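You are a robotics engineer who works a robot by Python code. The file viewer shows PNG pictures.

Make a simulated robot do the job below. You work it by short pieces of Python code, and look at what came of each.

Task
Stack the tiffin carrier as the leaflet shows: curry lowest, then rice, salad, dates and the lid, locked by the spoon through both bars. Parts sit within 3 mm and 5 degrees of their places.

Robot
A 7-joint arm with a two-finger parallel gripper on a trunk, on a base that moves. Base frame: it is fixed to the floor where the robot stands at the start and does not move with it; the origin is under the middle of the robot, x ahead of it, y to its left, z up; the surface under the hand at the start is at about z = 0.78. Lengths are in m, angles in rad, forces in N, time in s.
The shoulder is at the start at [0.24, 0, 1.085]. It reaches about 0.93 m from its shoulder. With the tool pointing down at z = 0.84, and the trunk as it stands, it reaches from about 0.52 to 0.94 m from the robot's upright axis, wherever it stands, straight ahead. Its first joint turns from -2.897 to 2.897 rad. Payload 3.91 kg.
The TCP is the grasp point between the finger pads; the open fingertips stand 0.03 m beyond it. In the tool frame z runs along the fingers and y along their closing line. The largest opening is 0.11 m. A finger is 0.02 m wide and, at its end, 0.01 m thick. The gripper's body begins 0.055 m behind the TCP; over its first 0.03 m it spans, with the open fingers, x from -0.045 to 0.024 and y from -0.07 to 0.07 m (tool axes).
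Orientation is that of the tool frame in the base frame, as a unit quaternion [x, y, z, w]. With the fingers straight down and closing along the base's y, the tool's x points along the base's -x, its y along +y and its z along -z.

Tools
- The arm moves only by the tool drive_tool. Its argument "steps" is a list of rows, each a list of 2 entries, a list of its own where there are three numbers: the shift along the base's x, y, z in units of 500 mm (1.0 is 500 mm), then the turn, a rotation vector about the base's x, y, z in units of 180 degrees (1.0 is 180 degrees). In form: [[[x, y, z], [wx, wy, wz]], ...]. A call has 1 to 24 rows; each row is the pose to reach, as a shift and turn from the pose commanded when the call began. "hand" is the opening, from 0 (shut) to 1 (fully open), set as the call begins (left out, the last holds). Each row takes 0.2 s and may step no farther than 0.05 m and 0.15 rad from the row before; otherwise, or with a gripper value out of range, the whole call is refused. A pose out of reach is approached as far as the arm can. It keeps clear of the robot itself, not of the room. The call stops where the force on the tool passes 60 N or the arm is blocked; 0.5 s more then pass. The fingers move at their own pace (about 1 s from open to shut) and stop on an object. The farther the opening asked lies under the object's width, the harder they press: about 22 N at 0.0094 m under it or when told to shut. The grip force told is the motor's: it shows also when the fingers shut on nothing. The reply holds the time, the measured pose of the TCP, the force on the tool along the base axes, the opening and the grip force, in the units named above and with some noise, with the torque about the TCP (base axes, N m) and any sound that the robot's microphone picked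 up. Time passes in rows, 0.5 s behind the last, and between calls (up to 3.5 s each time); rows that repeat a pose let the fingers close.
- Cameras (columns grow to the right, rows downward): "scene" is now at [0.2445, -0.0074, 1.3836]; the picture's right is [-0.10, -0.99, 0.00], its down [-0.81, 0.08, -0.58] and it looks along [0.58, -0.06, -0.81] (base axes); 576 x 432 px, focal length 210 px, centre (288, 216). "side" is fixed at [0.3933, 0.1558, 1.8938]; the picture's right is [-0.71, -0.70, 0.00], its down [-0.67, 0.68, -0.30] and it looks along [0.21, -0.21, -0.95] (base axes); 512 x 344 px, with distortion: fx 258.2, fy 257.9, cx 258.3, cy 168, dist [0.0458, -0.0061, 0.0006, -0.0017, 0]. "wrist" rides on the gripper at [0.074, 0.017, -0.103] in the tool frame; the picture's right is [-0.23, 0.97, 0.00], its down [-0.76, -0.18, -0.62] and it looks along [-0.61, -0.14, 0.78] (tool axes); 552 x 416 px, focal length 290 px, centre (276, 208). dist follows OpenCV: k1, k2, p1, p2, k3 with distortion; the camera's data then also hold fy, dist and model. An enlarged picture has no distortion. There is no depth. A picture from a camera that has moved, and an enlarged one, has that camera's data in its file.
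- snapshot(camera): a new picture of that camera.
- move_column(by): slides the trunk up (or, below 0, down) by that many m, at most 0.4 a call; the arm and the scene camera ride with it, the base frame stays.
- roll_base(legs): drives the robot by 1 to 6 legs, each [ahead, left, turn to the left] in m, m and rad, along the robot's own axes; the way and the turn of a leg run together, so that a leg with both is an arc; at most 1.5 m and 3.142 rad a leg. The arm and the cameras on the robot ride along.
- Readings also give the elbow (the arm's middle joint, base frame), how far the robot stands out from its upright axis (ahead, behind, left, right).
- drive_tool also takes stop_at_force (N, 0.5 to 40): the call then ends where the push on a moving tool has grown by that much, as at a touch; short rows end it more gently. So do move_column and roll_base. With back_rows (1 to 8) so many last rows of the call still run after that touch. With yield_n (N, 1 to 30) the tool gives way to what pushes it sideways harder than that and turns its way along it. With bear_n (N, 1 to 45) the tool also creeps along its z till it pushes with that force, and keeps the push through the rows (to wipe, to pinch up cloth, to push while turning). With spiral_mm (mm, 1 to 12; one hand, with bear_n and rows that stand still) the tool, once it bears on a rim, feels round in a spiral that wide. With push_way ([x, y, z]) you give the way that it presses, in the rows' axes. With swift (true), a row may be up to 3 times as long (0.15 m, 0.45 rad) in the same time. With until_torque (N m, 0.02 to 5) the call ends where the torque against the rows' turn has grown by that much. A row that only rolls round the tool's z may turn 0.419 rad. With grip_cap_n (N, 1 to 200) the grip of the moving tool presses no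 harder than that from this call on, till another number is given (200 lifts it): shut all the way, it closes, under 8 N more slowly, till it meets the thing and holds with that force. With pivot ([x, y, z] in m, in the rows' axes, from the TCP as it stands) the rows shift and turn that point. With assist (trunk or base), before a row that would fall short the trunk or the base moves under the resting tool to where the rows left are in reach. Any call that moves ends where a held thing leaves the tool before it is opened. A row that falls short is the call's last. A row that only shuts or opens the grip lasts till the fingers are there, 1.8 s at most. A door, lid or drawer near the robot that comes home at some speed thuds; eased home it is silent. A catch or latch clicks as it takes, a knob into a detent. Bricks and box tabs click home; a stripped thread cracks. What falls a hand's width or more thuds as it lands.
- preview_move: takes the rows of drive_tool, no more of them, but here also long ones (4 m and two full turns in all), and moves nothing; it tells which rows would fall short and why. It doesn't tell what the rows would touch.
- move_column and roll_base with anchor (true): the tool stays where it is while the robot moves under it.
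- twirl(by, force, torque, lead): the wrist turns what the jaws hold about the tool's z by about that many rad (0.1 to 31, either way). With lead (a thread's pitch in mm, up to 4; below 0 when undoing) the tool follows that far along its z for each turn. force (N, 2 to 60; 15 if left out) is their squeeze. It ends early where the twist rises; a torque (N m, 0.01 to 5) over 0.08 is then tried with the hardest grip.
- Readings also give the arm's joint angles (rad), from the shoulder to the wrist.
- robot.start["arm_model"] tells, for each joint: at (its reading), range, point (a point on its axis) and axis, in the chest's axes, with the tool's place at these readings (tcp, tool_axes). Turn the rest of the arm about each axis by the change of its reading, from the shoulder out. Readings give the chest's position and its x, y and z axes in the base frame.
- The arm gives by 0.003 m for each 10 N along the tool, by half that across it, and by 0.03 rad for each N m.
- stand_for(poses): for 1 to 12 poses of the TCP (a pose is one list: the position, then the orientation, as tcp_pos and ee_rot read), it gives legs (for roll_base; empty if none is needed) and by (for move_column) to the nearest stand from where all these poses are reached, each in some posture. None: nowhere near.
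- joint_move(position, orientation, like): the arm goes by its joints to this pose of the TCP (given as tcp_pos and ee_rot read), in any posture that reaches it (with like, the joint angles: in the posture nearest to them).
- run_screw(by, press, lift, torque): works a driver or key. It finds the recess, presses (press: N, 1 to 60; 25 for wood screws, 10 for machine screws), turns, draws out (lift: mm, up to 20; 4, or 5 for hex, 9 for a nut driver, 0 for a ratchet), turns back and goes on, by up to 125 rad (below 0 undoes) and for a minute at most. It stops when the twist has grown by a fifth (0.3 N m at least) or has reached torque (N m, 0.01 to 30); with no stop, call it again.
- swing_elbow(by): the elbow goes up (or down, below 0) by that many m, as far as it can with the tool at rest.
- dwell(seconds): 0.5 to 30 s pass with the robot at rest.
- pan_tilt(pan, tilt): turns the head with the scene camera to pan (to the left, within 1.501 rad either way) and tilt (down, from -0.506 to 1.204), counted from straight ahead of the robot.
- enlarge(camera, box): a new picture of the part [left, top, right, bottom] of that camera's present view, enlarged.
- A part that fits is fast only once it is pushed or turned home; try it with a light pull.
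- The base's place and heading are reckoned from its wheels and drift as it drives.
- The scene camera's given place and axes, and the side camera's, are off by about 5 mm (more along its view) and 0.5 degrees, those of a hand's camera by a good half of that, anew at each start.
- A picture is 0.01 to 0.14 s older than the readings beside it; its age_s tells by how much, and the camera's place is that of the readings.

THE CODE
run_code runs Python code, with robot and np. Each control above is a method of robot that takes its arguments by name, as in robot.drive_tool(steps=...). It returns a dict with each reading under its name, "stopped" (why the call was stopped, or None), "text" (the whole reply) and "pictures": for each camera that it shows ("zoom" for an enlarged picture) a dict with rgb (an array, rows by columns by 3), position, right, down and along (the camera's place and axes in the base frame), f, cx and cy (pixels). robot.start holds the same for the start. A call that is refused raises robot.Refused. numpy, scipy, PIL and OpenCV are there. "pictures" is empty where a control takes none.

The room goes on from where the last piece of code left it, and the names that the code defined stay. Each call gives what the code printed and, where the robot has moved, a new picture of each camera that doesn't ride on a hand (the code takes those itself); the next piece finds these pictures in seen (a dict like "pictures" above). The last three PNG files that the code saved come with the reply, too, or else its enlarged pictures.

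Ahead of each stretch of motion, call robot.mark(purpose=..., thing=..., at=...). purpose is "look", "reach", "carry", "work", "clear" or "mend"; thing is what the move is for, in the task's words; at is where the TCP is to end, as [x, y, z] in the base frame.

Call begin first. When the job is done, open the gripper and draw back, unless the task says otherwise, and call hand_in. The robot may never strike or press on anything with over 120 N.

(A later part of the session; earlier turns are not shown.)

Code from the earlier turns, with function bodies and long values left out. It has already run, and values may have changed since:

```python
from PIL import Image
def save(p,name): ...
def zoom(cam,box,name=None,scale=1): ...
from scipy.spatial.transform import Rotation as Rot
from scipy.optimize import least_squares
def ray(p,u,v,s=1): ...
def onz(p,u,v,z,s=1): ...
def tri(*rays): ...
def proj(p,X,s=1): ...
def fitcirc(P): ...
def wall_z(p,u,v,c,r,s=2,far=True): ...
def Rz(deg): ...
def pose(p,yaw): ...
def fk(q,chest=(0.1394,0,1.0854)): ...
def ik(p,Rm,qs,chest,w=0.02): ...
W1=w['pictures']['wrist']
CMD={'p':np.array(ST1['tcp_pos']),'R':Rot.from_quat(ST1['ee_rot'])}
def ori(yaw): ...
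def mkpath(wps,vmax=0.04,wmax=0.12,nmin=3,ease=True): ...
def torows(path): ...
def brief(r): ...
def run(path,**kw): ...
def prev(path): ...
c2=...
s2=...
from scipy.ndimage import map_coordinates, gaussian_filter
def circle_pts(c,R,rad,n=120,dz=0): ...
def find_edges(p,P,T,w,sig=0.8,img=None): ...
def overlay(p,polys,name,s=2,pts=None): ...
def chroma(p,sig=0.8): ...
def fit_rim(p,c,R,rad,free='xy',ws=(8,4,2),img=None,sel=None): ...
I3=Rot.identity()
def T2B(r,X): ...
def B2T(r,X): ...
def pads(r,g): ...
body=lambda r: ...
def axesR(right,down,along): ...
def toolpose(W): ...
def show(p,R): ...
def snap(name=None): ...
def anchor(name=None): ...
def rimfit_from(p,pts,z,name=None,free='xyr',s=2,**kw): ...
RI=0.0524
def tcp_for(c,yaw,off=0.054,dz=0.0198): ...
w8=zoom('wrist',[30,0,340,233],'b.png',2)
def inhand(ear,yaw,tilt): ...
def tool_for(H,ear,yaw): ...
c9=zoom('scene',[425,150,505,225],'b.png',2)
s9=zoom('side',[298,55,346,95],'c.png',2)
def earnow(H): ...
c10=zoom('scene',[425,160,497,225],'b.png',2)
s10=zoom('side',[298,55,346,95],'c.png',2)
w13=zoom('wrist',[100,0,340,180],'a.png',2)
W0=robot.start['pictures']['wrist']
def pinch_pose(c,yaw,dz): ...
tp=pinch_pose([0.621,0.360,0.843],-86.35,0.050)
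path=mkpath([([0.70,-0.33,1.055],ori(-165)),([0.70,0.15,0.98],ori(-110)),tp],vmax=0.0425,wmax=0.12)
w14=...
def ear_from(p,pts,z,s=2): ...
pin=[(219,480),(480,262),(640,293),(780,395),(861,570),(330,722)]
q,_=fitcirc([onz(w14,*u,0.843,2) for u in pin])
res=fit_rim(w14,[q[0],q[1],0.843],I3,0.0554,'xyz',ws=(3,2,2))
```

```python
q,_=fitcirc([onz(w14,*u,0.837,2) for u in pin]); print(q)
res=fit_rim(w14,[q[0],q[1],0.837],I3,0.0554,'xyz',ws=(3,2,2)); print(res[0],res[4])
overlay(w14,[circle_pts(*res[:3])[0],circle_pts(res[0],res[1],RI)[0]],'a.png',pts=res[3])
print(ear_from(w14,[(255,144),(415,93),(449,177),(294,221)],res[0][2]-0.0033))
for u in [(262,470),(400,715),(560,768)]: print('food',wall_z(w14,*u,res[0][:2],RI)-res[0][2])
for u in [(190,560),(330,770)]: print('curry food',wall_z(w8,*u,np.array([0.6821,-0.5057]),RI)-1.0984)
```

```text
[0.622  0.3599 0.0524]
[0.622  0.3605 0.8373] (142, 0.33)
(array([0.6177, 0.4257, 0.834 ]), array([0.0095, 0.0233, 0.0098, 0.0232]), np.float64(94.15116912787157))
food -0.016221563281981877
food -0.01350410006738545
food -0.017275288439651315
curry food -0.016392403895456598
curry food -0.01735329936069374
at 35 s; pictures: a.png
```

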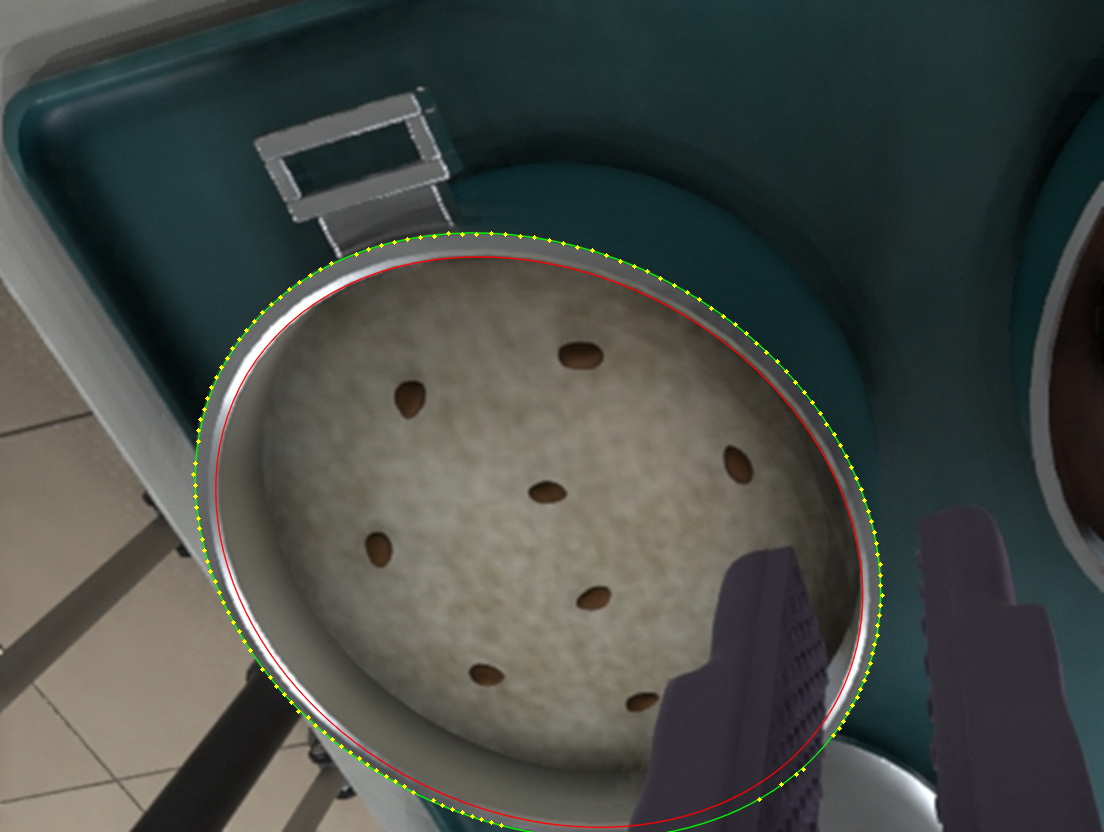

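```python
RICE=np.array([0.622,0.3603,0.8372])
tp=pinch_pose(RICE,-86.1,0.0197)
r=run(mkpath([tp],vmax=0.012))
W15=anchor()
w15=zoom('wrist',[30,0,340,233])
res=fit_rim(w15,RICE,I3,0.0554,'xyz',ws=(5,3,2,2)); print(res[0],res[4],'in tool',CMD['R'].inv().apply(res[0]-CMD['p']))
overlay(w15,[circle_pts(*res[:3])[0]],'a.png',pts=res[3])
```

```text
t 36.3 stop None tcp [0.6764, 0.3629, 0.8589] zyx [-86.03  -0.16   0.01] F [0.4, -0.4, -0.4] T [0.06, 0.01, 0.01] gap 0.0162 grip 0.0
   q [-0.072, 1.724, -1.758, 1.728, -1.445, 1.367, 0.129] elbow [0.7116, 0.0092, 1.1328] chest [0.2595, -0.0503, 1.0843] {"joints allow a turn about the tool's z of": [2.967, -3.142]}
true [0.6762 0.3639 0.8594] [-86.01  -0.07  -0.13]
   minus cmd [ 0.8 -0.1  2.5] [-0.13 -0.07  0.09]
[0.6222 0.3605 0.8361] (81, 0.35) in tool [ 0.0004 -0.0541  0.0232]
at 36 s; pictures: scene, side, a.png
```

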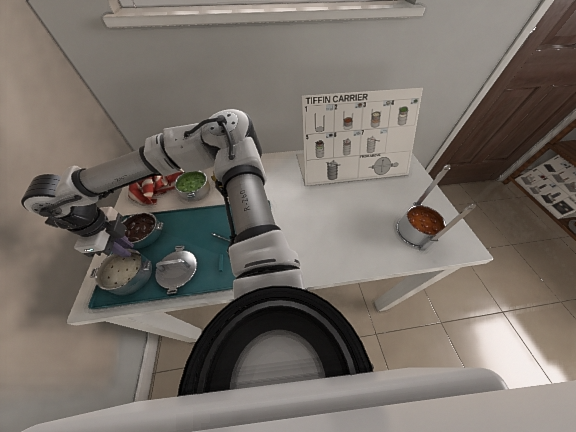

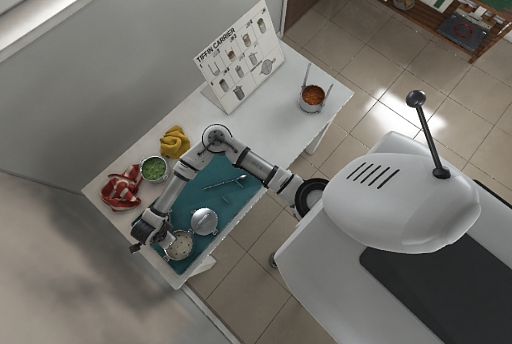

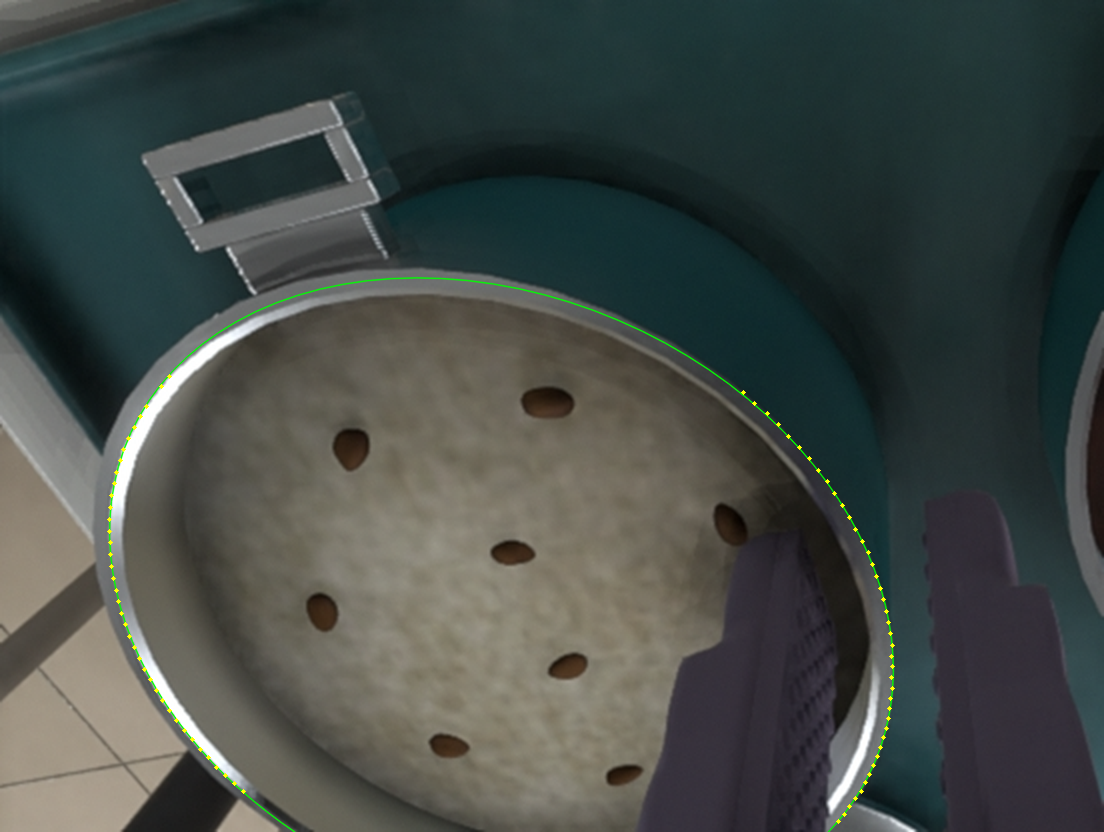

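```python
RO=0.0554
def rim_manual(p,pts,rad,z0,s=2,tilt=False):
    rays=[ray(p,*q,s) for q in pts]
    def f(x):
        n=Rot.from_rotvec([x[3],x[4],0]).apply([0,0,1]) if tilt else np.array([0,0,1.])
        return [np.linalg.norm(o+d*((x[:3]-o)@n)/(d@n)-x[:3])-rad for o,d in rays]
    q,_=fitcirc([onz(p,*u,z0,s) for u in pts]); r=least_squares(f,[q[0],q[1],z0]+([0,0] if tilt else []),x_scale=0.001); return r.x,r.fun
def flat(p,lim=125,sig=0.8):
    im=gaussian_filter(np.minimum(p['rgb'].astype(float),lim),(sig,sig,0)); return np.concatenate([im*0.5,im/(im.sum(2,keepdims=True)+10)*400],2)
x,fr=rim_manual(w15,[(95,535),(215,316),(420,267),(640,330),(800,450),(893,670)],RO,0.837); print(x,fr)
res=fit_rim(w15,x,I3,RO,'xyz',ws=(3,2,2),img=flat(w15)); print(res[0],res[4],'in tool',CMD['R'].inv().apply(res[0]-CMD['p']))
dz=CMD['R'].inv().apply(res[0]-CMD['p'])[2]-0.0193; print(dz)
if 0<dz<0.005:
    p=CMD['p']+[-0.0004,0,-dz]
    r=run([(p,CMD['R'])])
    r=run([(p,CMD['R'])],hand=0.0)
    W16=anchor()
    w16=zoom('wrist',[30,0,340,233])
    res=fit_rim(w16,res[0],I3,RO,'xyz',ws=(4,3,2,2),img=flat(w16)); print(res[0],res[4],'in tool',CMD['R'].inv().apply(res[0]-CMD['p']))
    overlay(w16,[circle_pts(*res[:3])[0]],'a.png',pts=res[3])
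```

```text
[0.6222 0.3619 0.8382] [-0.0002  0.0002  0.0003 -0.0004 -0.0001  0.0002]
[0.6224 0.3621 0.8383] (117, 0.41) in tool [ 0.002  -0.0538  0.021 ]
0.001665323167197013
t 36.7 stop None tcp [0.675, 0.3622, 0.8583] zyx [-86.03  -0.16   0.01] F [0.0, 1.0, -0.2] T [0.0, 0.0, 0.03] gap 0.0162 grip 0.0
   q [-0.072, 1.723, -1.758, 1.73, -1.447, 1.365, 0.133] elbow [0.7112, 0.0084, 1.1341] chest [0.2595, -0.0502, 1.0843] {"joints allow a turn about the tool's z of": [2.967, -3.142]}
t 37.5 stop None tcp [0.675, 0.3624, 0.8582] zyx [-86.11  -0.16   0.01] F [0.5, -0.1, 0.3] T [0.04, 0.01, -0.07] gap 0.0037 grip 21.7
   q [-0.072, 1.723, -1.759, 1.73, -1.447, 1.365, 0.134] elbow [0.7112, 0.0084, 1.1341] chest [0.2595, -0.0502, 1.0843] {'mean force': [-0.17, 0.51, -0.02], "joints allow a turn about the tool's z of": [2.967, -3.142]}
true [0.6749 0.3626 0.858 ] [-86.04   0.02  -0.1 ]
   minus cmd [-0.9 -1.2  0.3] [ 0.03  0.09 -0.03]
[0.6218 0.3617 0.8374] (36, 0.46) in tool [ 0.0028 -0.053   0.0207]
at 38 s; pictures: scene, side, a.png
```

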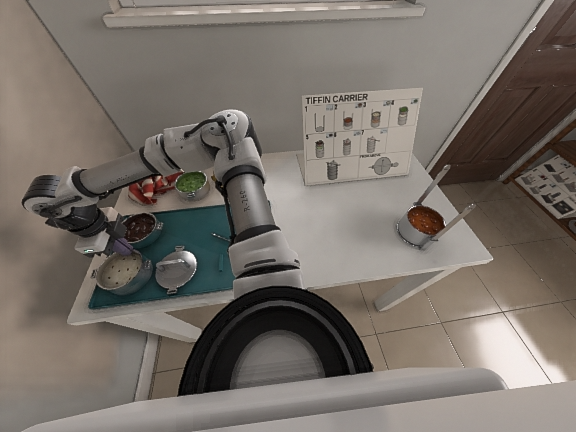

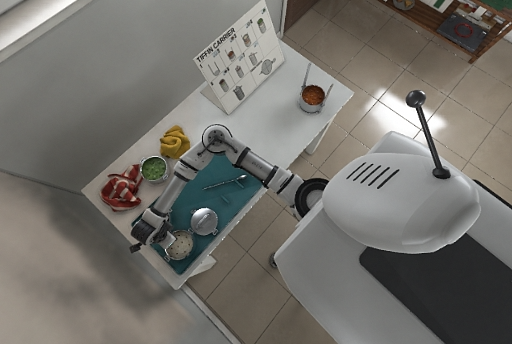

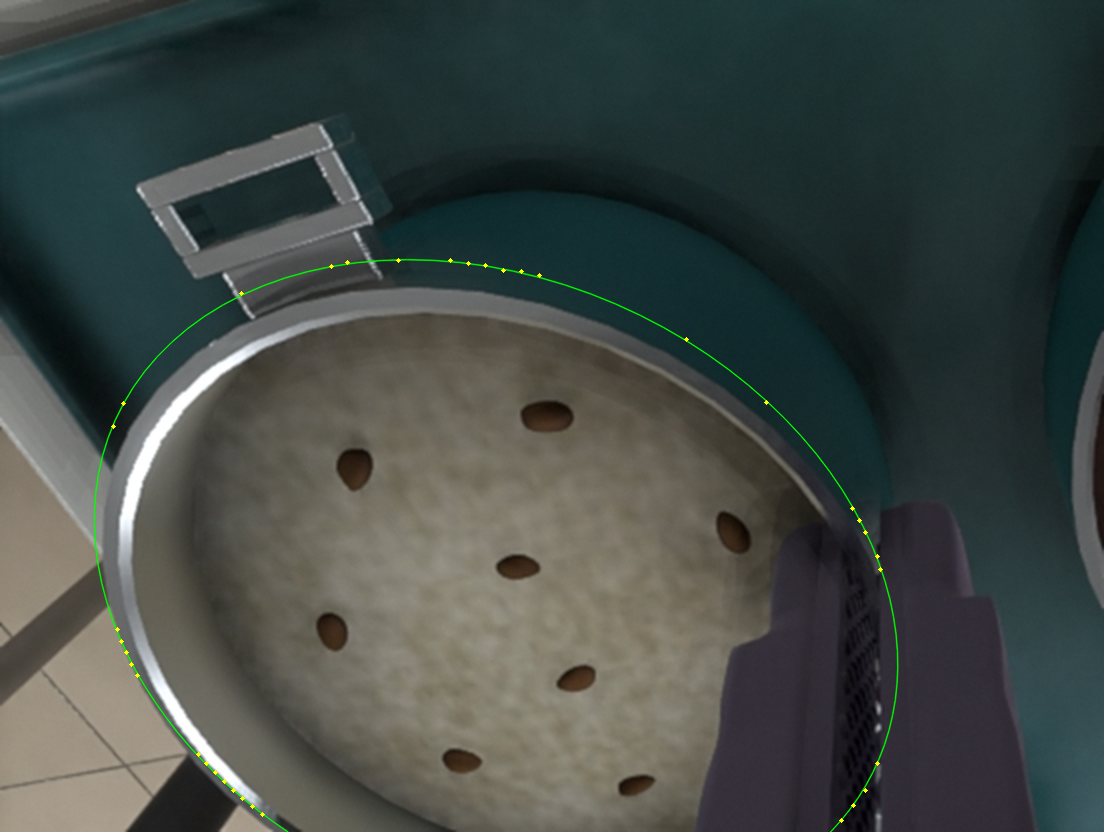

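```python
robot.mark(purpose='carry',thing='rice tin',at=[0.677,-0.562,0.92])
r=run(mkpath([(CMD['p']+[0,0,0.035],CMD['R'])],vmax=0.012))
W17=anchor()
w17=zoom('wrist',[30,0,340,233],'a.png',2)
w17e=zoom('wrist',[55,10,165,93],'b.png',2)
```

```text
t 38.8 stop None tcp [0.6766, 0.3613, 0.8929] zyx [-86.03  -0.08   0.08] F [1.3, 0.1, -3.5] T [-0.01, -0.16, 0.0] gap 0.0037 grip 22.3
   q [-0.059, 1.768, -1.707, 1.731, -1.395, 1.407, 0.119] elbow [0.7081, 0.0057, 1.1484] chest [0.2596, -0.0501, 1.0843] {"joints allow a turn about the tool's z of": [2.967, -3.142]}
true [0.6766 0.3615 0.8942] [-85.96   0.03  -0.1 ]
   minus cmd [ 1.7 -1.1  1.2] [-0.    0.01  0.09]
at 39 s; pictures: scene, side, a.png, b.png
```

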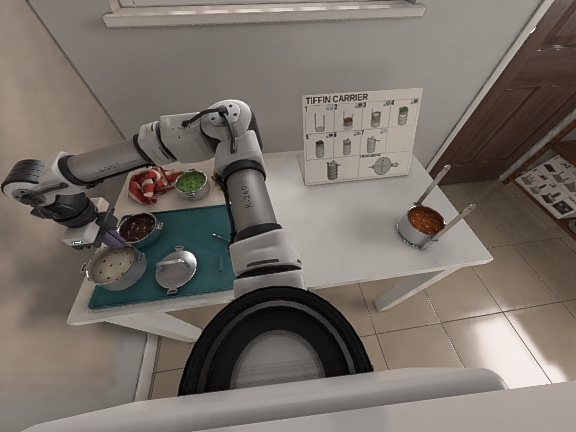

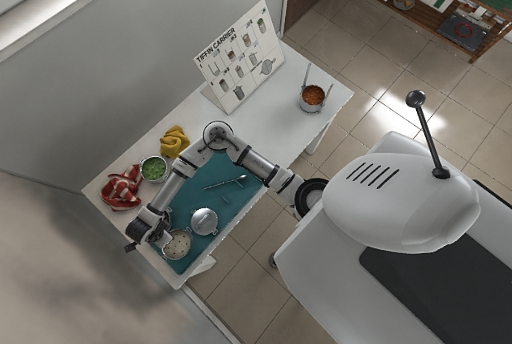

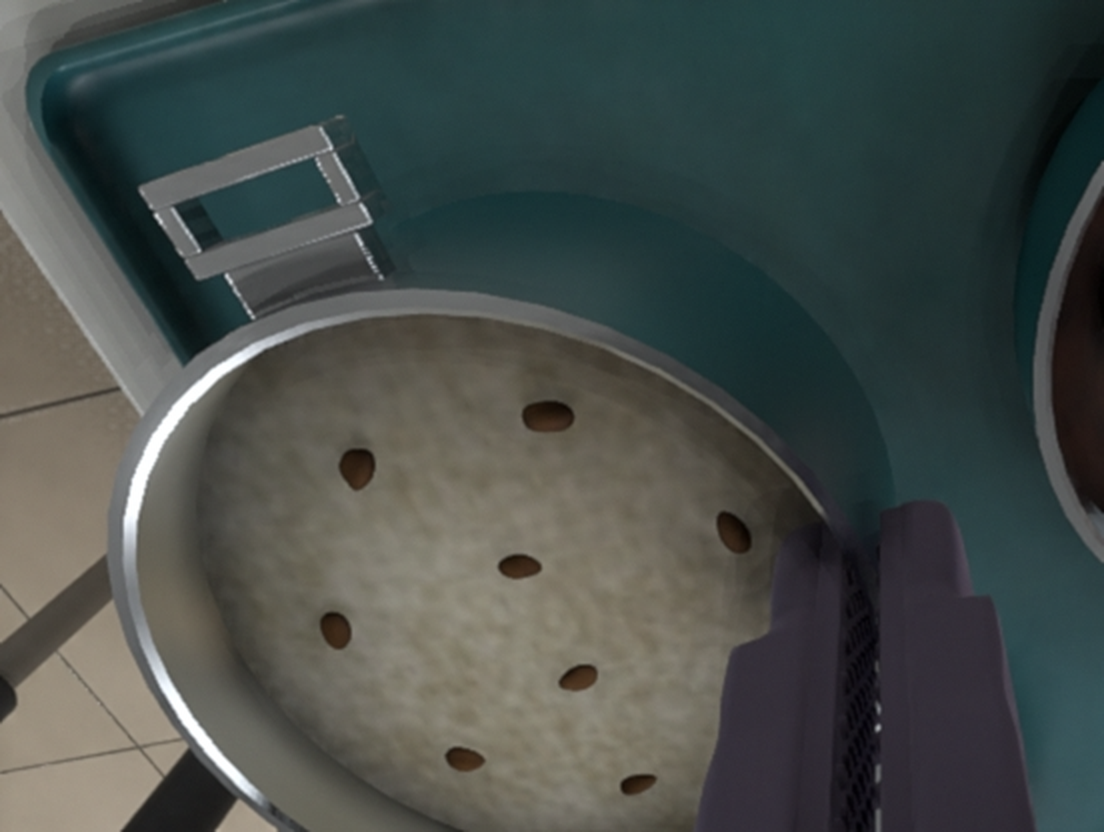

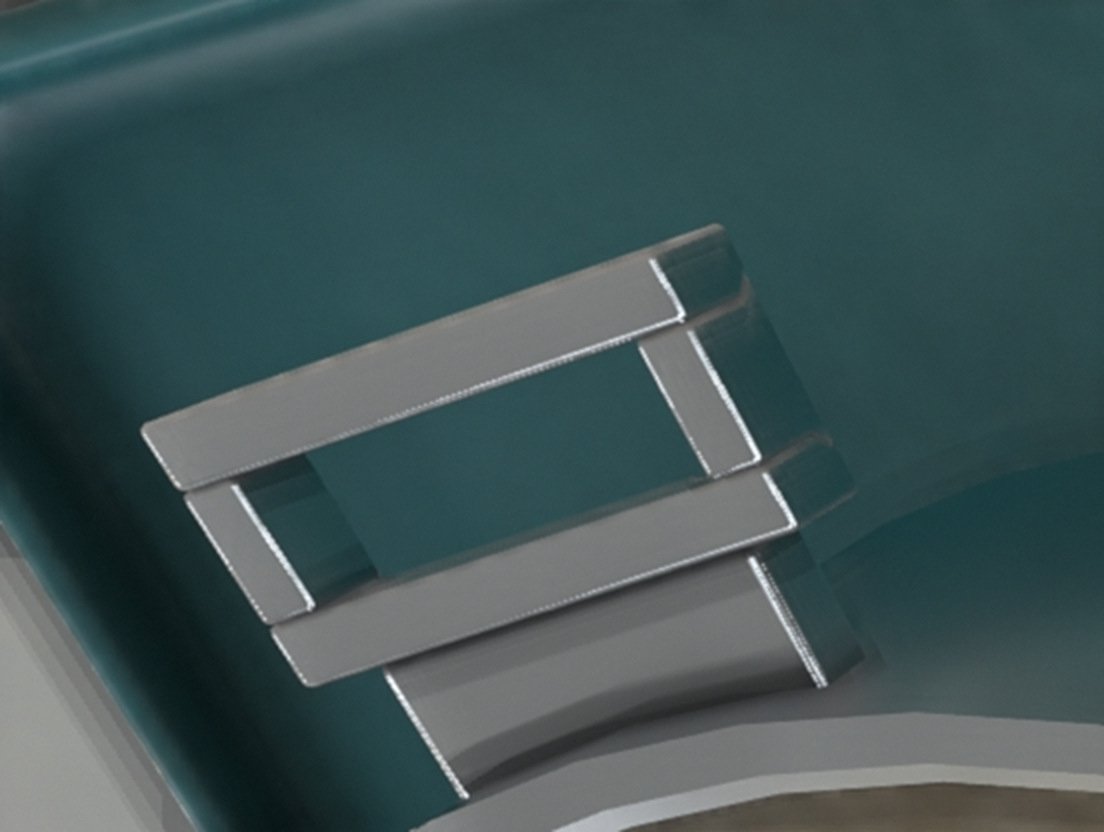

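```python
def measure_held(wz,rimpts,we,earpts,name=None):
    x,fr=rim_manual(wz,rimpts,RO,CMD['p'][2]-0.02,tilt=True)
    res=fit_rim(wz,x[:3],Rot.from_rotvec([x[3],x[4],0]),RO,'xyzt',ws=(3,2,2),img=flat(wz))
    print('rim',res[0],res[1].as_rotvec(degrees=True),res[4],'in tool',CMD['R'].inv().apply(res[0]-CMD['p']),CMD['R'].inv().apply(res[1].as_rotvec(degrees=True)))
    if name: overlay(wz,[circle_pts(*res[:3])[0]],name,pts=res[3])
    e,sz,yaw=ear_from(we,earpts,res[0][2]-0.0033); d=e-res[0]
    print('ear',e,sz,'yaw edges',round(yaw,2),'yaw centre',np.degrees(np.arctan2(d[1],d[0])).round(2),'rad',np.hypot(*d[:2]).round(4))
    return res,e,yaw
res,e,yaw=measure_held(w17,[(108,535),(185,367),(420,288),(640,343),(790,450),(150,700)],w17e,[(140,429),(648,252),(797,527),(309,689)],'a.png')
```

```text
rim [0.6252 0.3582 0.8772] [ 0.1785 -2.1514 -0.0533] (79, 0.31) in tool [ 0.0004 -0.0515  0.017 ] [-2.1585  0.0264  0.0572]
ear [0.6185 0.423  0.8739] [0.0097 0.0221 0.0096 0.0222] yaw edges 96.38 yaw centre 95.87 rad 0.0651
at 39 s; pictures: a.png
```

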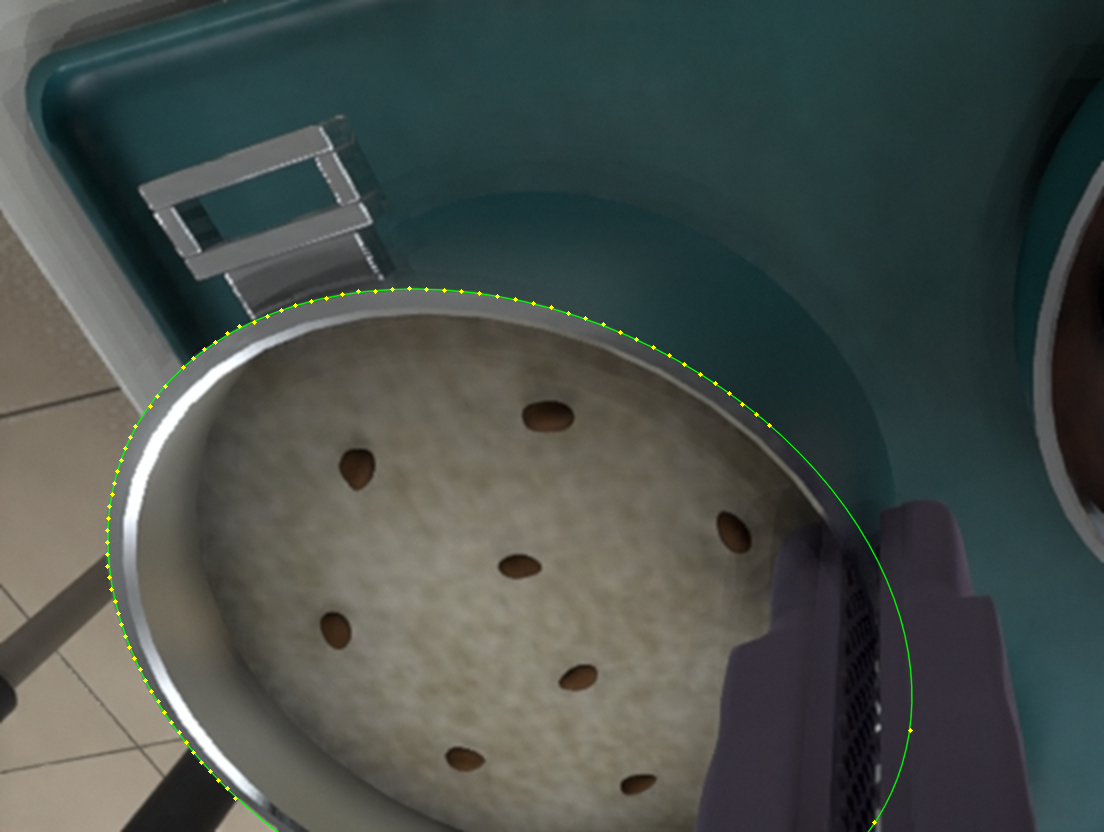

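```python
e,sz,yaw=ear_from(w17e,[(140,429),(648,252),(797,527),(309,689)],0.8697); print(e,sz,yaw)
res=fit_rim(w17,CMD['p']+CMD['R'].apply([0,-0.0537,0.0212]),Rot.from_rotvec(CMD['R'].apply([-0.3,0.3,0]),degrees=True),RO,'xy',ws=(6,3,2,2),img=flat(w17))
d=e-res[0]; print(res[0],res[4],CMD['R'].inv().apply(res[0]-CMD['p']),np.degrees(np.arctan2(d[1],d[0])),np.hypot(*d[:2]))
tl=CMD['R'].apply([-0.4,0,0])+[-0.1,0.03,0]
H=inhand(e,96.5,tl[:2]); print(H[0])
TIP=np.array([0.7486,-0.5160,0.998]); FY=-6.4
def tin_pose(c,yaw,H):
    ear=np.array(c)+Rz(yaw).apply([0.0657,0,-0.0033]); return tool_for(H,ear,yaw)
top=tool_for(H,TIP+[0,0,0.085],FY); show(*top)
wps=[tin_pose([0.635,0.32,0.94],92,H),tin_pose([0.67,0.05,1.03],62,H),tin_pose([0.68,-0.33,1.088],14,H),top]
path=mkpath(wps,vmax=0.0425,wmax=0.12); t=prev(path)
for p,R in path[:5]+path[-6:]: show(p,R)
```

```text
[0.6161 0.4225 0.8697] [0.01   0.0228 0.01   0.0229] 96.37675268047815
[0.623  0.3574 0.8731] (93, 0.36) [-0.0002 -0.0538  0.0212] 96.03204990735836 0.06543105567431344
[ 0.0652 -0.056   0.0245]
[ 0.6755 -0.5615  1.1071] [171.15  -0.06   0.39]
24 rows: every row is in reach
[0.679  0.3548 0.9086] [-86.8    0.1   -0.09]
[0.6837 0.3402 0.9366] [-88.49   0.24  -0.05]
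[0.6896 0.3135 0.9654] [-91.41   0.4    0.  ]
[0.695  0.2799 0.9842] [-95.71   0.4    0.03]
[0.7005 0.2404 1.0001] [-100.      0.39    0.06]
[ 0.691  -0.3838  1.1088] [-168.64    0.08    0.39]
[ 0.6875 -0.4281  1.1087] [-173.69    0.05    0.4 ]
[ 0.6837 -0.4725  1.1086] [-178.75    0.01    0.4 ]
[ 0.6797 -0.517   1.1081] [176.2   -0.02   0.4 ]
[ 0.6769 -0.5466  1.1075] [172.83  -0.04   0.4 ]
[ 0.6755 -0.5615  1.1071] [171.15  -0.06   0.39]
at 39 s; pictures: scene, side
```

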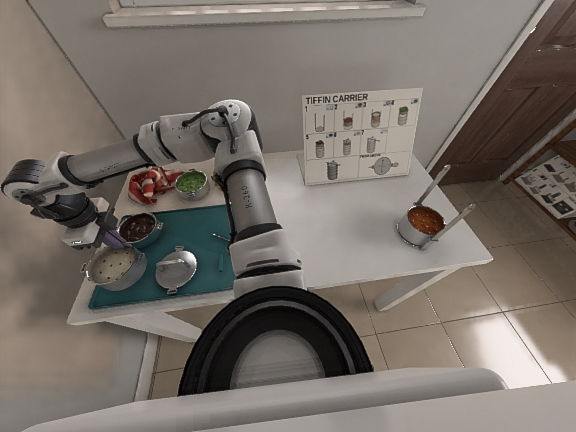

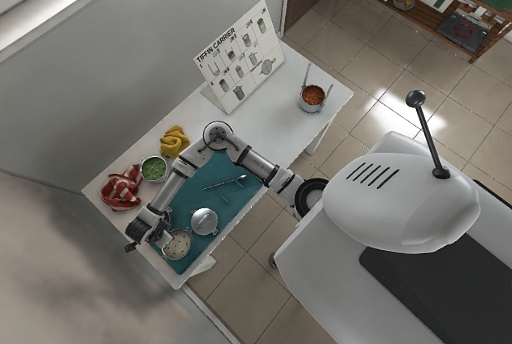

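```python
r=run(path)
W18=anchor()
w18=zoom('wrist',[55,0,265,158],'a.png',2)
e,R=earnow(H); print('ear',e,R.as_euler('zyx',degrees=True), 'tip px',proj(w18,TIP,2),'ear px',proj(w18,e,2))
```

```text
t 44.8 stop None tcp [0.6753, -0.5593, 1.1048] zyx [171.28  -0.37   0.32] F [0.2, 0.7, -3.2] T [-0.17, 0.03, 0.01] gap 0.0037 grip 21.9
   q [1.621, 1.873, -1.372, 1.148, -1.358, 1.869, -0.258] elbow [0.3766, -0.3942, 1.1954] chest [0.2582, -0.0498, 1.0825] {"joints allow a turn about the tool's z of": [2.269, -2.618]}
true [ 0.6753 -0.5587  1.1044] [171.3   -0.24   0.48]
   minus cmd [-0.2  2.7 -2.6] [ 0.08 -0.19  0.15]
ear [ 0.7483 -0.513   1.0807] [-6.2449 -0.1878  0.0819] tip px [[601.4224 138.454 ]] ear px [[246.9615 303.7361]]
at 45 s; pictures: scene, side, a.png
```

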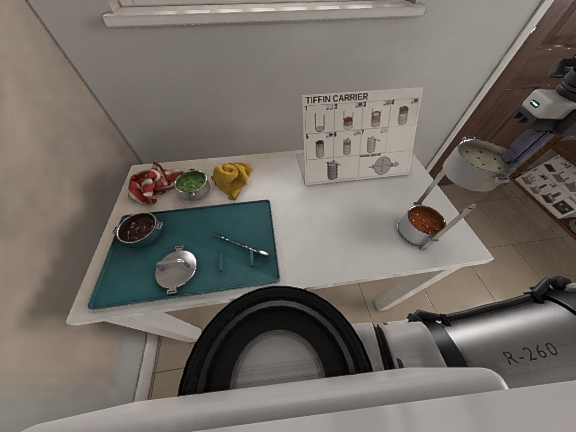

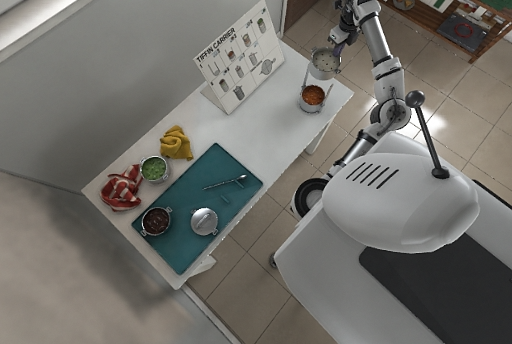

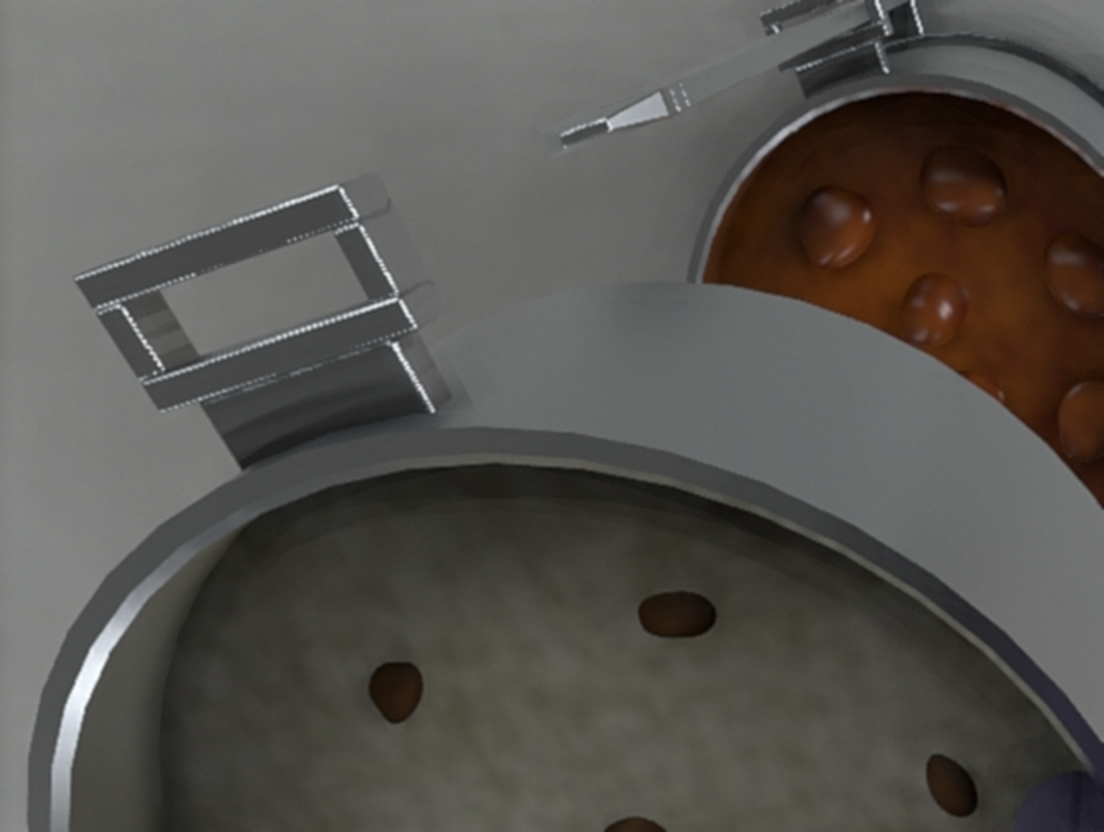

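```python
print(onz(w18,585,135,0.998,2))
tp=tool_for(H,TIP+[0.0005,0.003,0.011],FY)
r=run(mkpath([tp],vmax=0.022))
W19=anchor()
w19e=zoom('wrist',[55,10,165,93],'a.png',2)
c19=zoom('scene',[425,155,497,220],'b.png',2)
s19=zoom('side',[298,55,346,95],'c.png',2)
e,R=earnow(H); print('ear',e,R.as_euler('zyx',degrees=True))
```

```text
[ 0.7496 -0.5144  0.998 ]
t 45.9 stop None tcp [0.6751, -0.5602, 1.0341] zyx [171.28  -0.38   0.43] F [0.3, 0.3, -4.3] T [-0.15, 0.01, -0.01] gap 0.0037 grip 22.0
   q [1.667, 1.778, -1.421, 1.272, -1.405, 1.77, -0.211] elbow [0.357, -0.4035, 1.1583] chest [0.2581, -0.0498, 1.0826] {"joints allow a turn about the tool's z of": [3.142, -2.793]}
true [ 0.675  -0.5575  1.0354] [171.24  -0.26   0.54]
   minus cmd [-1.1  0.9  2.3] [ 0.15 -0.21  0.09]
ear [ 0.748  -0.5119  1.0117] [-6.3097 -0.2065  0.1482]
at 46 s; pictures: scene, side, a.png, b.png, c.png
```

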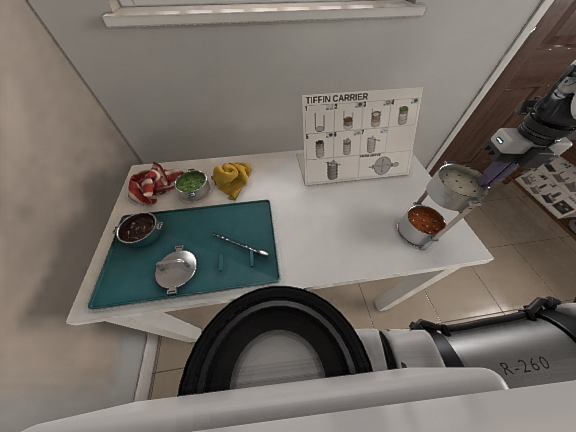

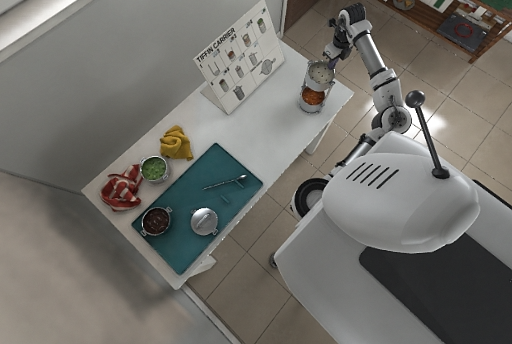

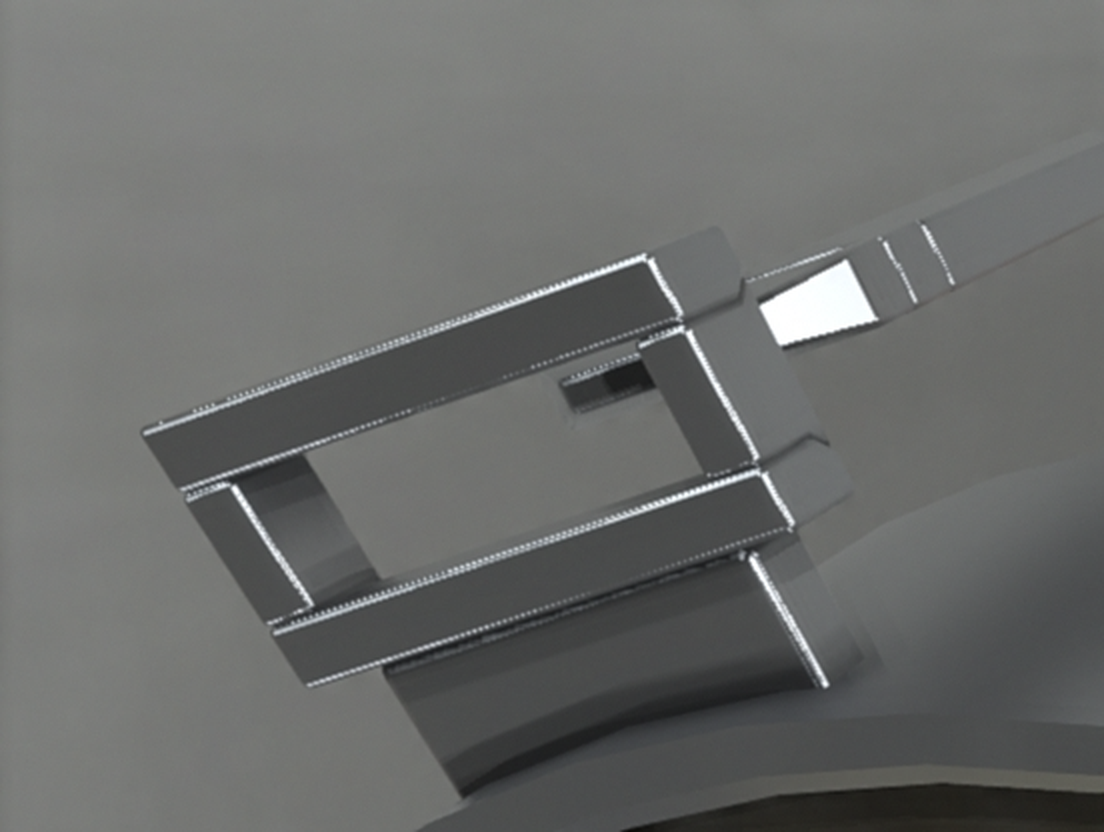

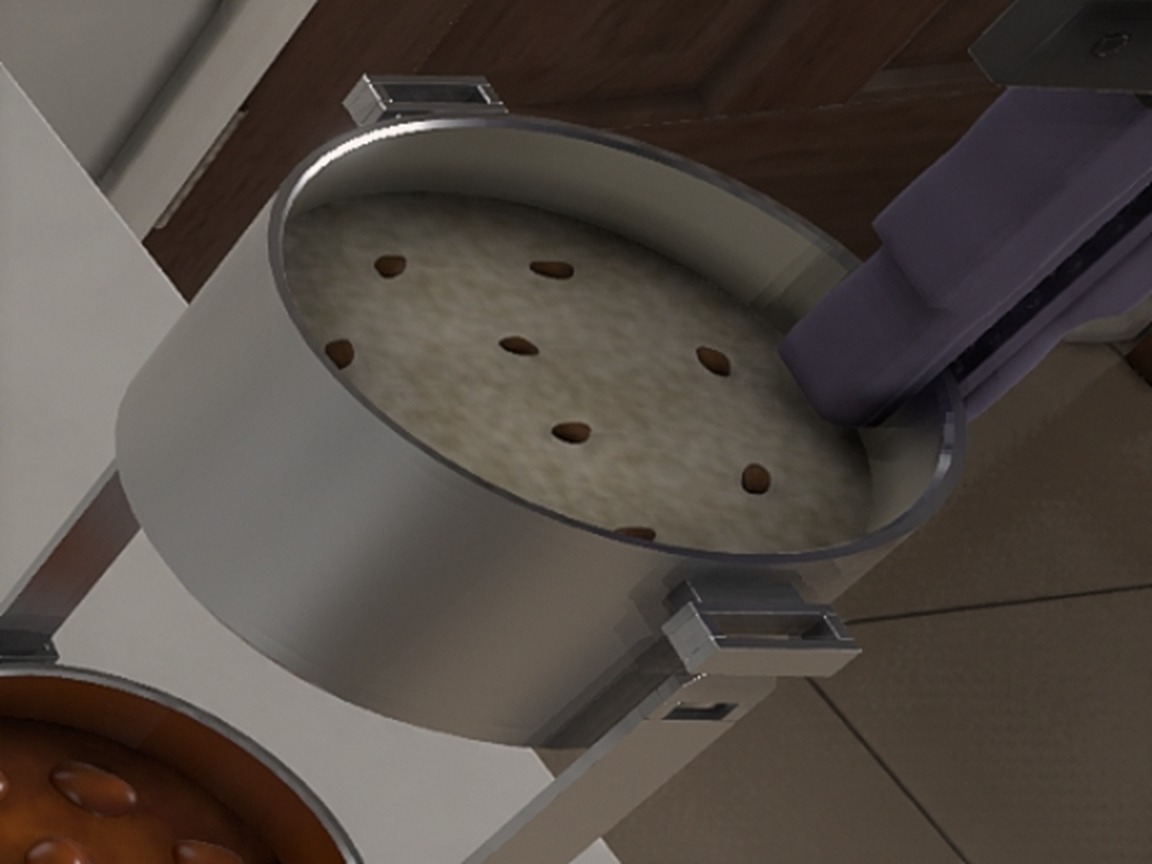

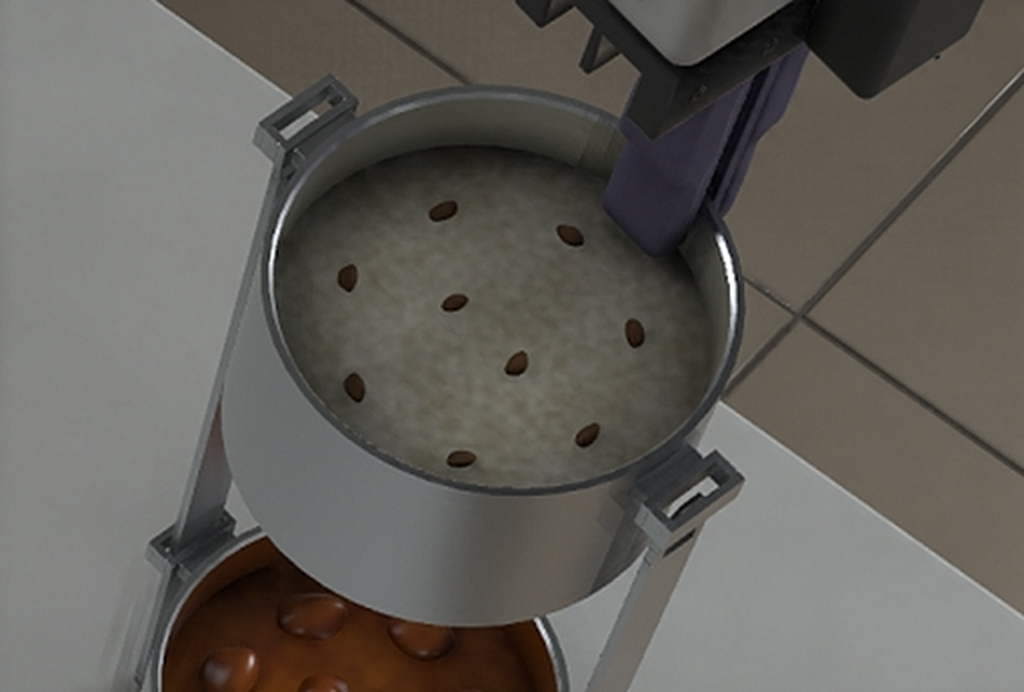

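```python
def tip_from_left(p,a,b,z=0.998):
    return (onz(p,*a,z,2)+onz(p,*b,z,2))/2+Rz(FY).apply([0,-0.003,0])
t=tip_from_left(w19e,(558,382),(573,412)); print(t,t-e)
for nm,p,ne,fe,p0,ne0,fe0 in [('scene',c19,(779,627),(438,93),c10,(737,608),(404,85)),('side',s19,(700,493),(313,108),s10,(695,512),(312,138))]:
    a=onz(p,*ne,e[2],2); f=onz(p,*fe,e[2],2); a0=onz(p0,*ne0,0.9951,2); f0=onz(p0,*fe0,0.9951,2)
    print(nm,'near',a-a0,'far',f-f0,np.degrees(np.arctan2(*(f-a)[[1,0]])),np.degrees(np.arctan2(*(f0-a0)[[1,0]])))
```

```text
[ 0.749  -0.5129  0.998 ] [ 0.001  -0.0011 -0.0137]
scene near [-0.0029  0.0078  0.0166] far [-0.0024  0.0058  0.0166] -7.326013004100005 -6.543442461090343
side near [-0.0018  0.0074  0.0166] far [-0.0013  0.0059  0.0166] -7.504969276145689 -6.874584448680859
at 46 s; pictures: none, as the robot has not moved
```

```python
sl9=tri(ray(c9,643,679,2),ray(s9,686,539,2))[0]; tp9=tri(ray(c9,694,627,2),ray(s9,710,496,2))[0]; e9=tri(ray(c9,755,580,2),ray(s9,727,452,2))[0]
e10=tri(ray(c10,737,608,2),ray(s10,695,512,2))[0]
sl=tri(ray(c19,701,711,2),ray(s19,680,541,2))[0]; en=tri(ray(c19,779,627,2),ray(s19,700,493,2))[0]; ef=tri(ray(c19,438,93,2),ray(s19,313,108,2))[0]; ef10=tri(ray(c10,404,85,2),ray(s10,312,138,2))[0]
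print('slot9',sl9,'tip9-slot',tp9-sl9,'e9-slot',e9-sl9,'e10-slot',e10-sl9,'far10',ef10-sl9)
print('slot',sl,'near ear-slot',en-sl,'far',ef-sl)
print(ear_from(w19e,[(141,431),(650,253),(796,529),(308,687)],e[2]))
print(c19['position'],c10['position'],c19['along'],c10['along'])
```

```text
slot9 [ 0.6151 -0.4961  1.0018] tip9-slot [ 0.0002 -0.0003  0.0155] e9-slot [ 0.0012 -0.0027  0.0284] e10-slot [0.0008 0.001  0.0104] far10 [ 0.1326 -0.0174  0.0071]
slot [ 0.6159 -0.495   1.0015] near ear-slot [-0.0013  0.0053  0.0247] far [ 0.1312 -0.0144  0.0219]
(array([ 0.748 , -0.5119,  1.0117]), array([0.0099, 0.023 , 0.01  , 0.023 ]), np.float64(-6.550194843152951))
[ 0.3625 -0.0576  1.3814] [ 0.3626 -0.0578  1.3825] [ 0.58   -0.0585 -0.8125] [ 0.5799 -0.0585 -0.8126]
at 46 s; pictures: none, as the robot has not moved
```

```python
def adj(H,d,dyaw=0,tilt=(0,0)):
    e,R=earnow(H); c=e+R.apply([-0.0657,0,0]); Q=Rot.from_rotvec([tilt[0],tilt[1],dyaw],degrees=True)
    return c+Q.apply(CMD['p']-c)+np.array(d),Q*CMD['R']
p,R=adj(H,[0.0015,-0.0035,0],0.8,(0,0.15))
path=[(p+[0,0,-dz],R) for dz in (0.001,0.004,0.009,0.014,0.018)]
r=run(path,stop_at_force=5)
W20=anchor()
w20e=zoom('wrist',[55,10,165,93],'a.png',2)
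c20=zoom('scene',[425,160,497,225],'b.png',2)
s20=zoom('side',[298,55,346,95])
e,R=earnow(H); print('ear',e,R.as_euler('zyx',degrees=True))
```

```text
t 47.3 stop None tcp [0.6782, -0.5626, 1.0164] zyx [171.74   0.21   0.25] F [1.0, 0.8, -3.8] T [-0.14, 0.01, -0.02] gap 0.0037 grip 22.3
   q [1.66, 1.759, -1.445, 1.267, -1.424, 1.751, -0.223] elbow [0.3624, -0.4042, 1.1518] chest [0.2582, -0.0499, 1.0825] {"joints allow a turn about the tool's z of": [3.142, -2.793]}
true [ 0.6772 -0.5621  1.0162] [171.73   0.31   0.27]
   minus cmd [-0.1 -1.  -1.2] [-0.27  0.42 -0.3 ]
ear [ 0.7496 -0.516   0.9916] [-5.8105  0.3611 -0.122 ]
at 47 s; pictures: scene, side, a.png, b.png
```

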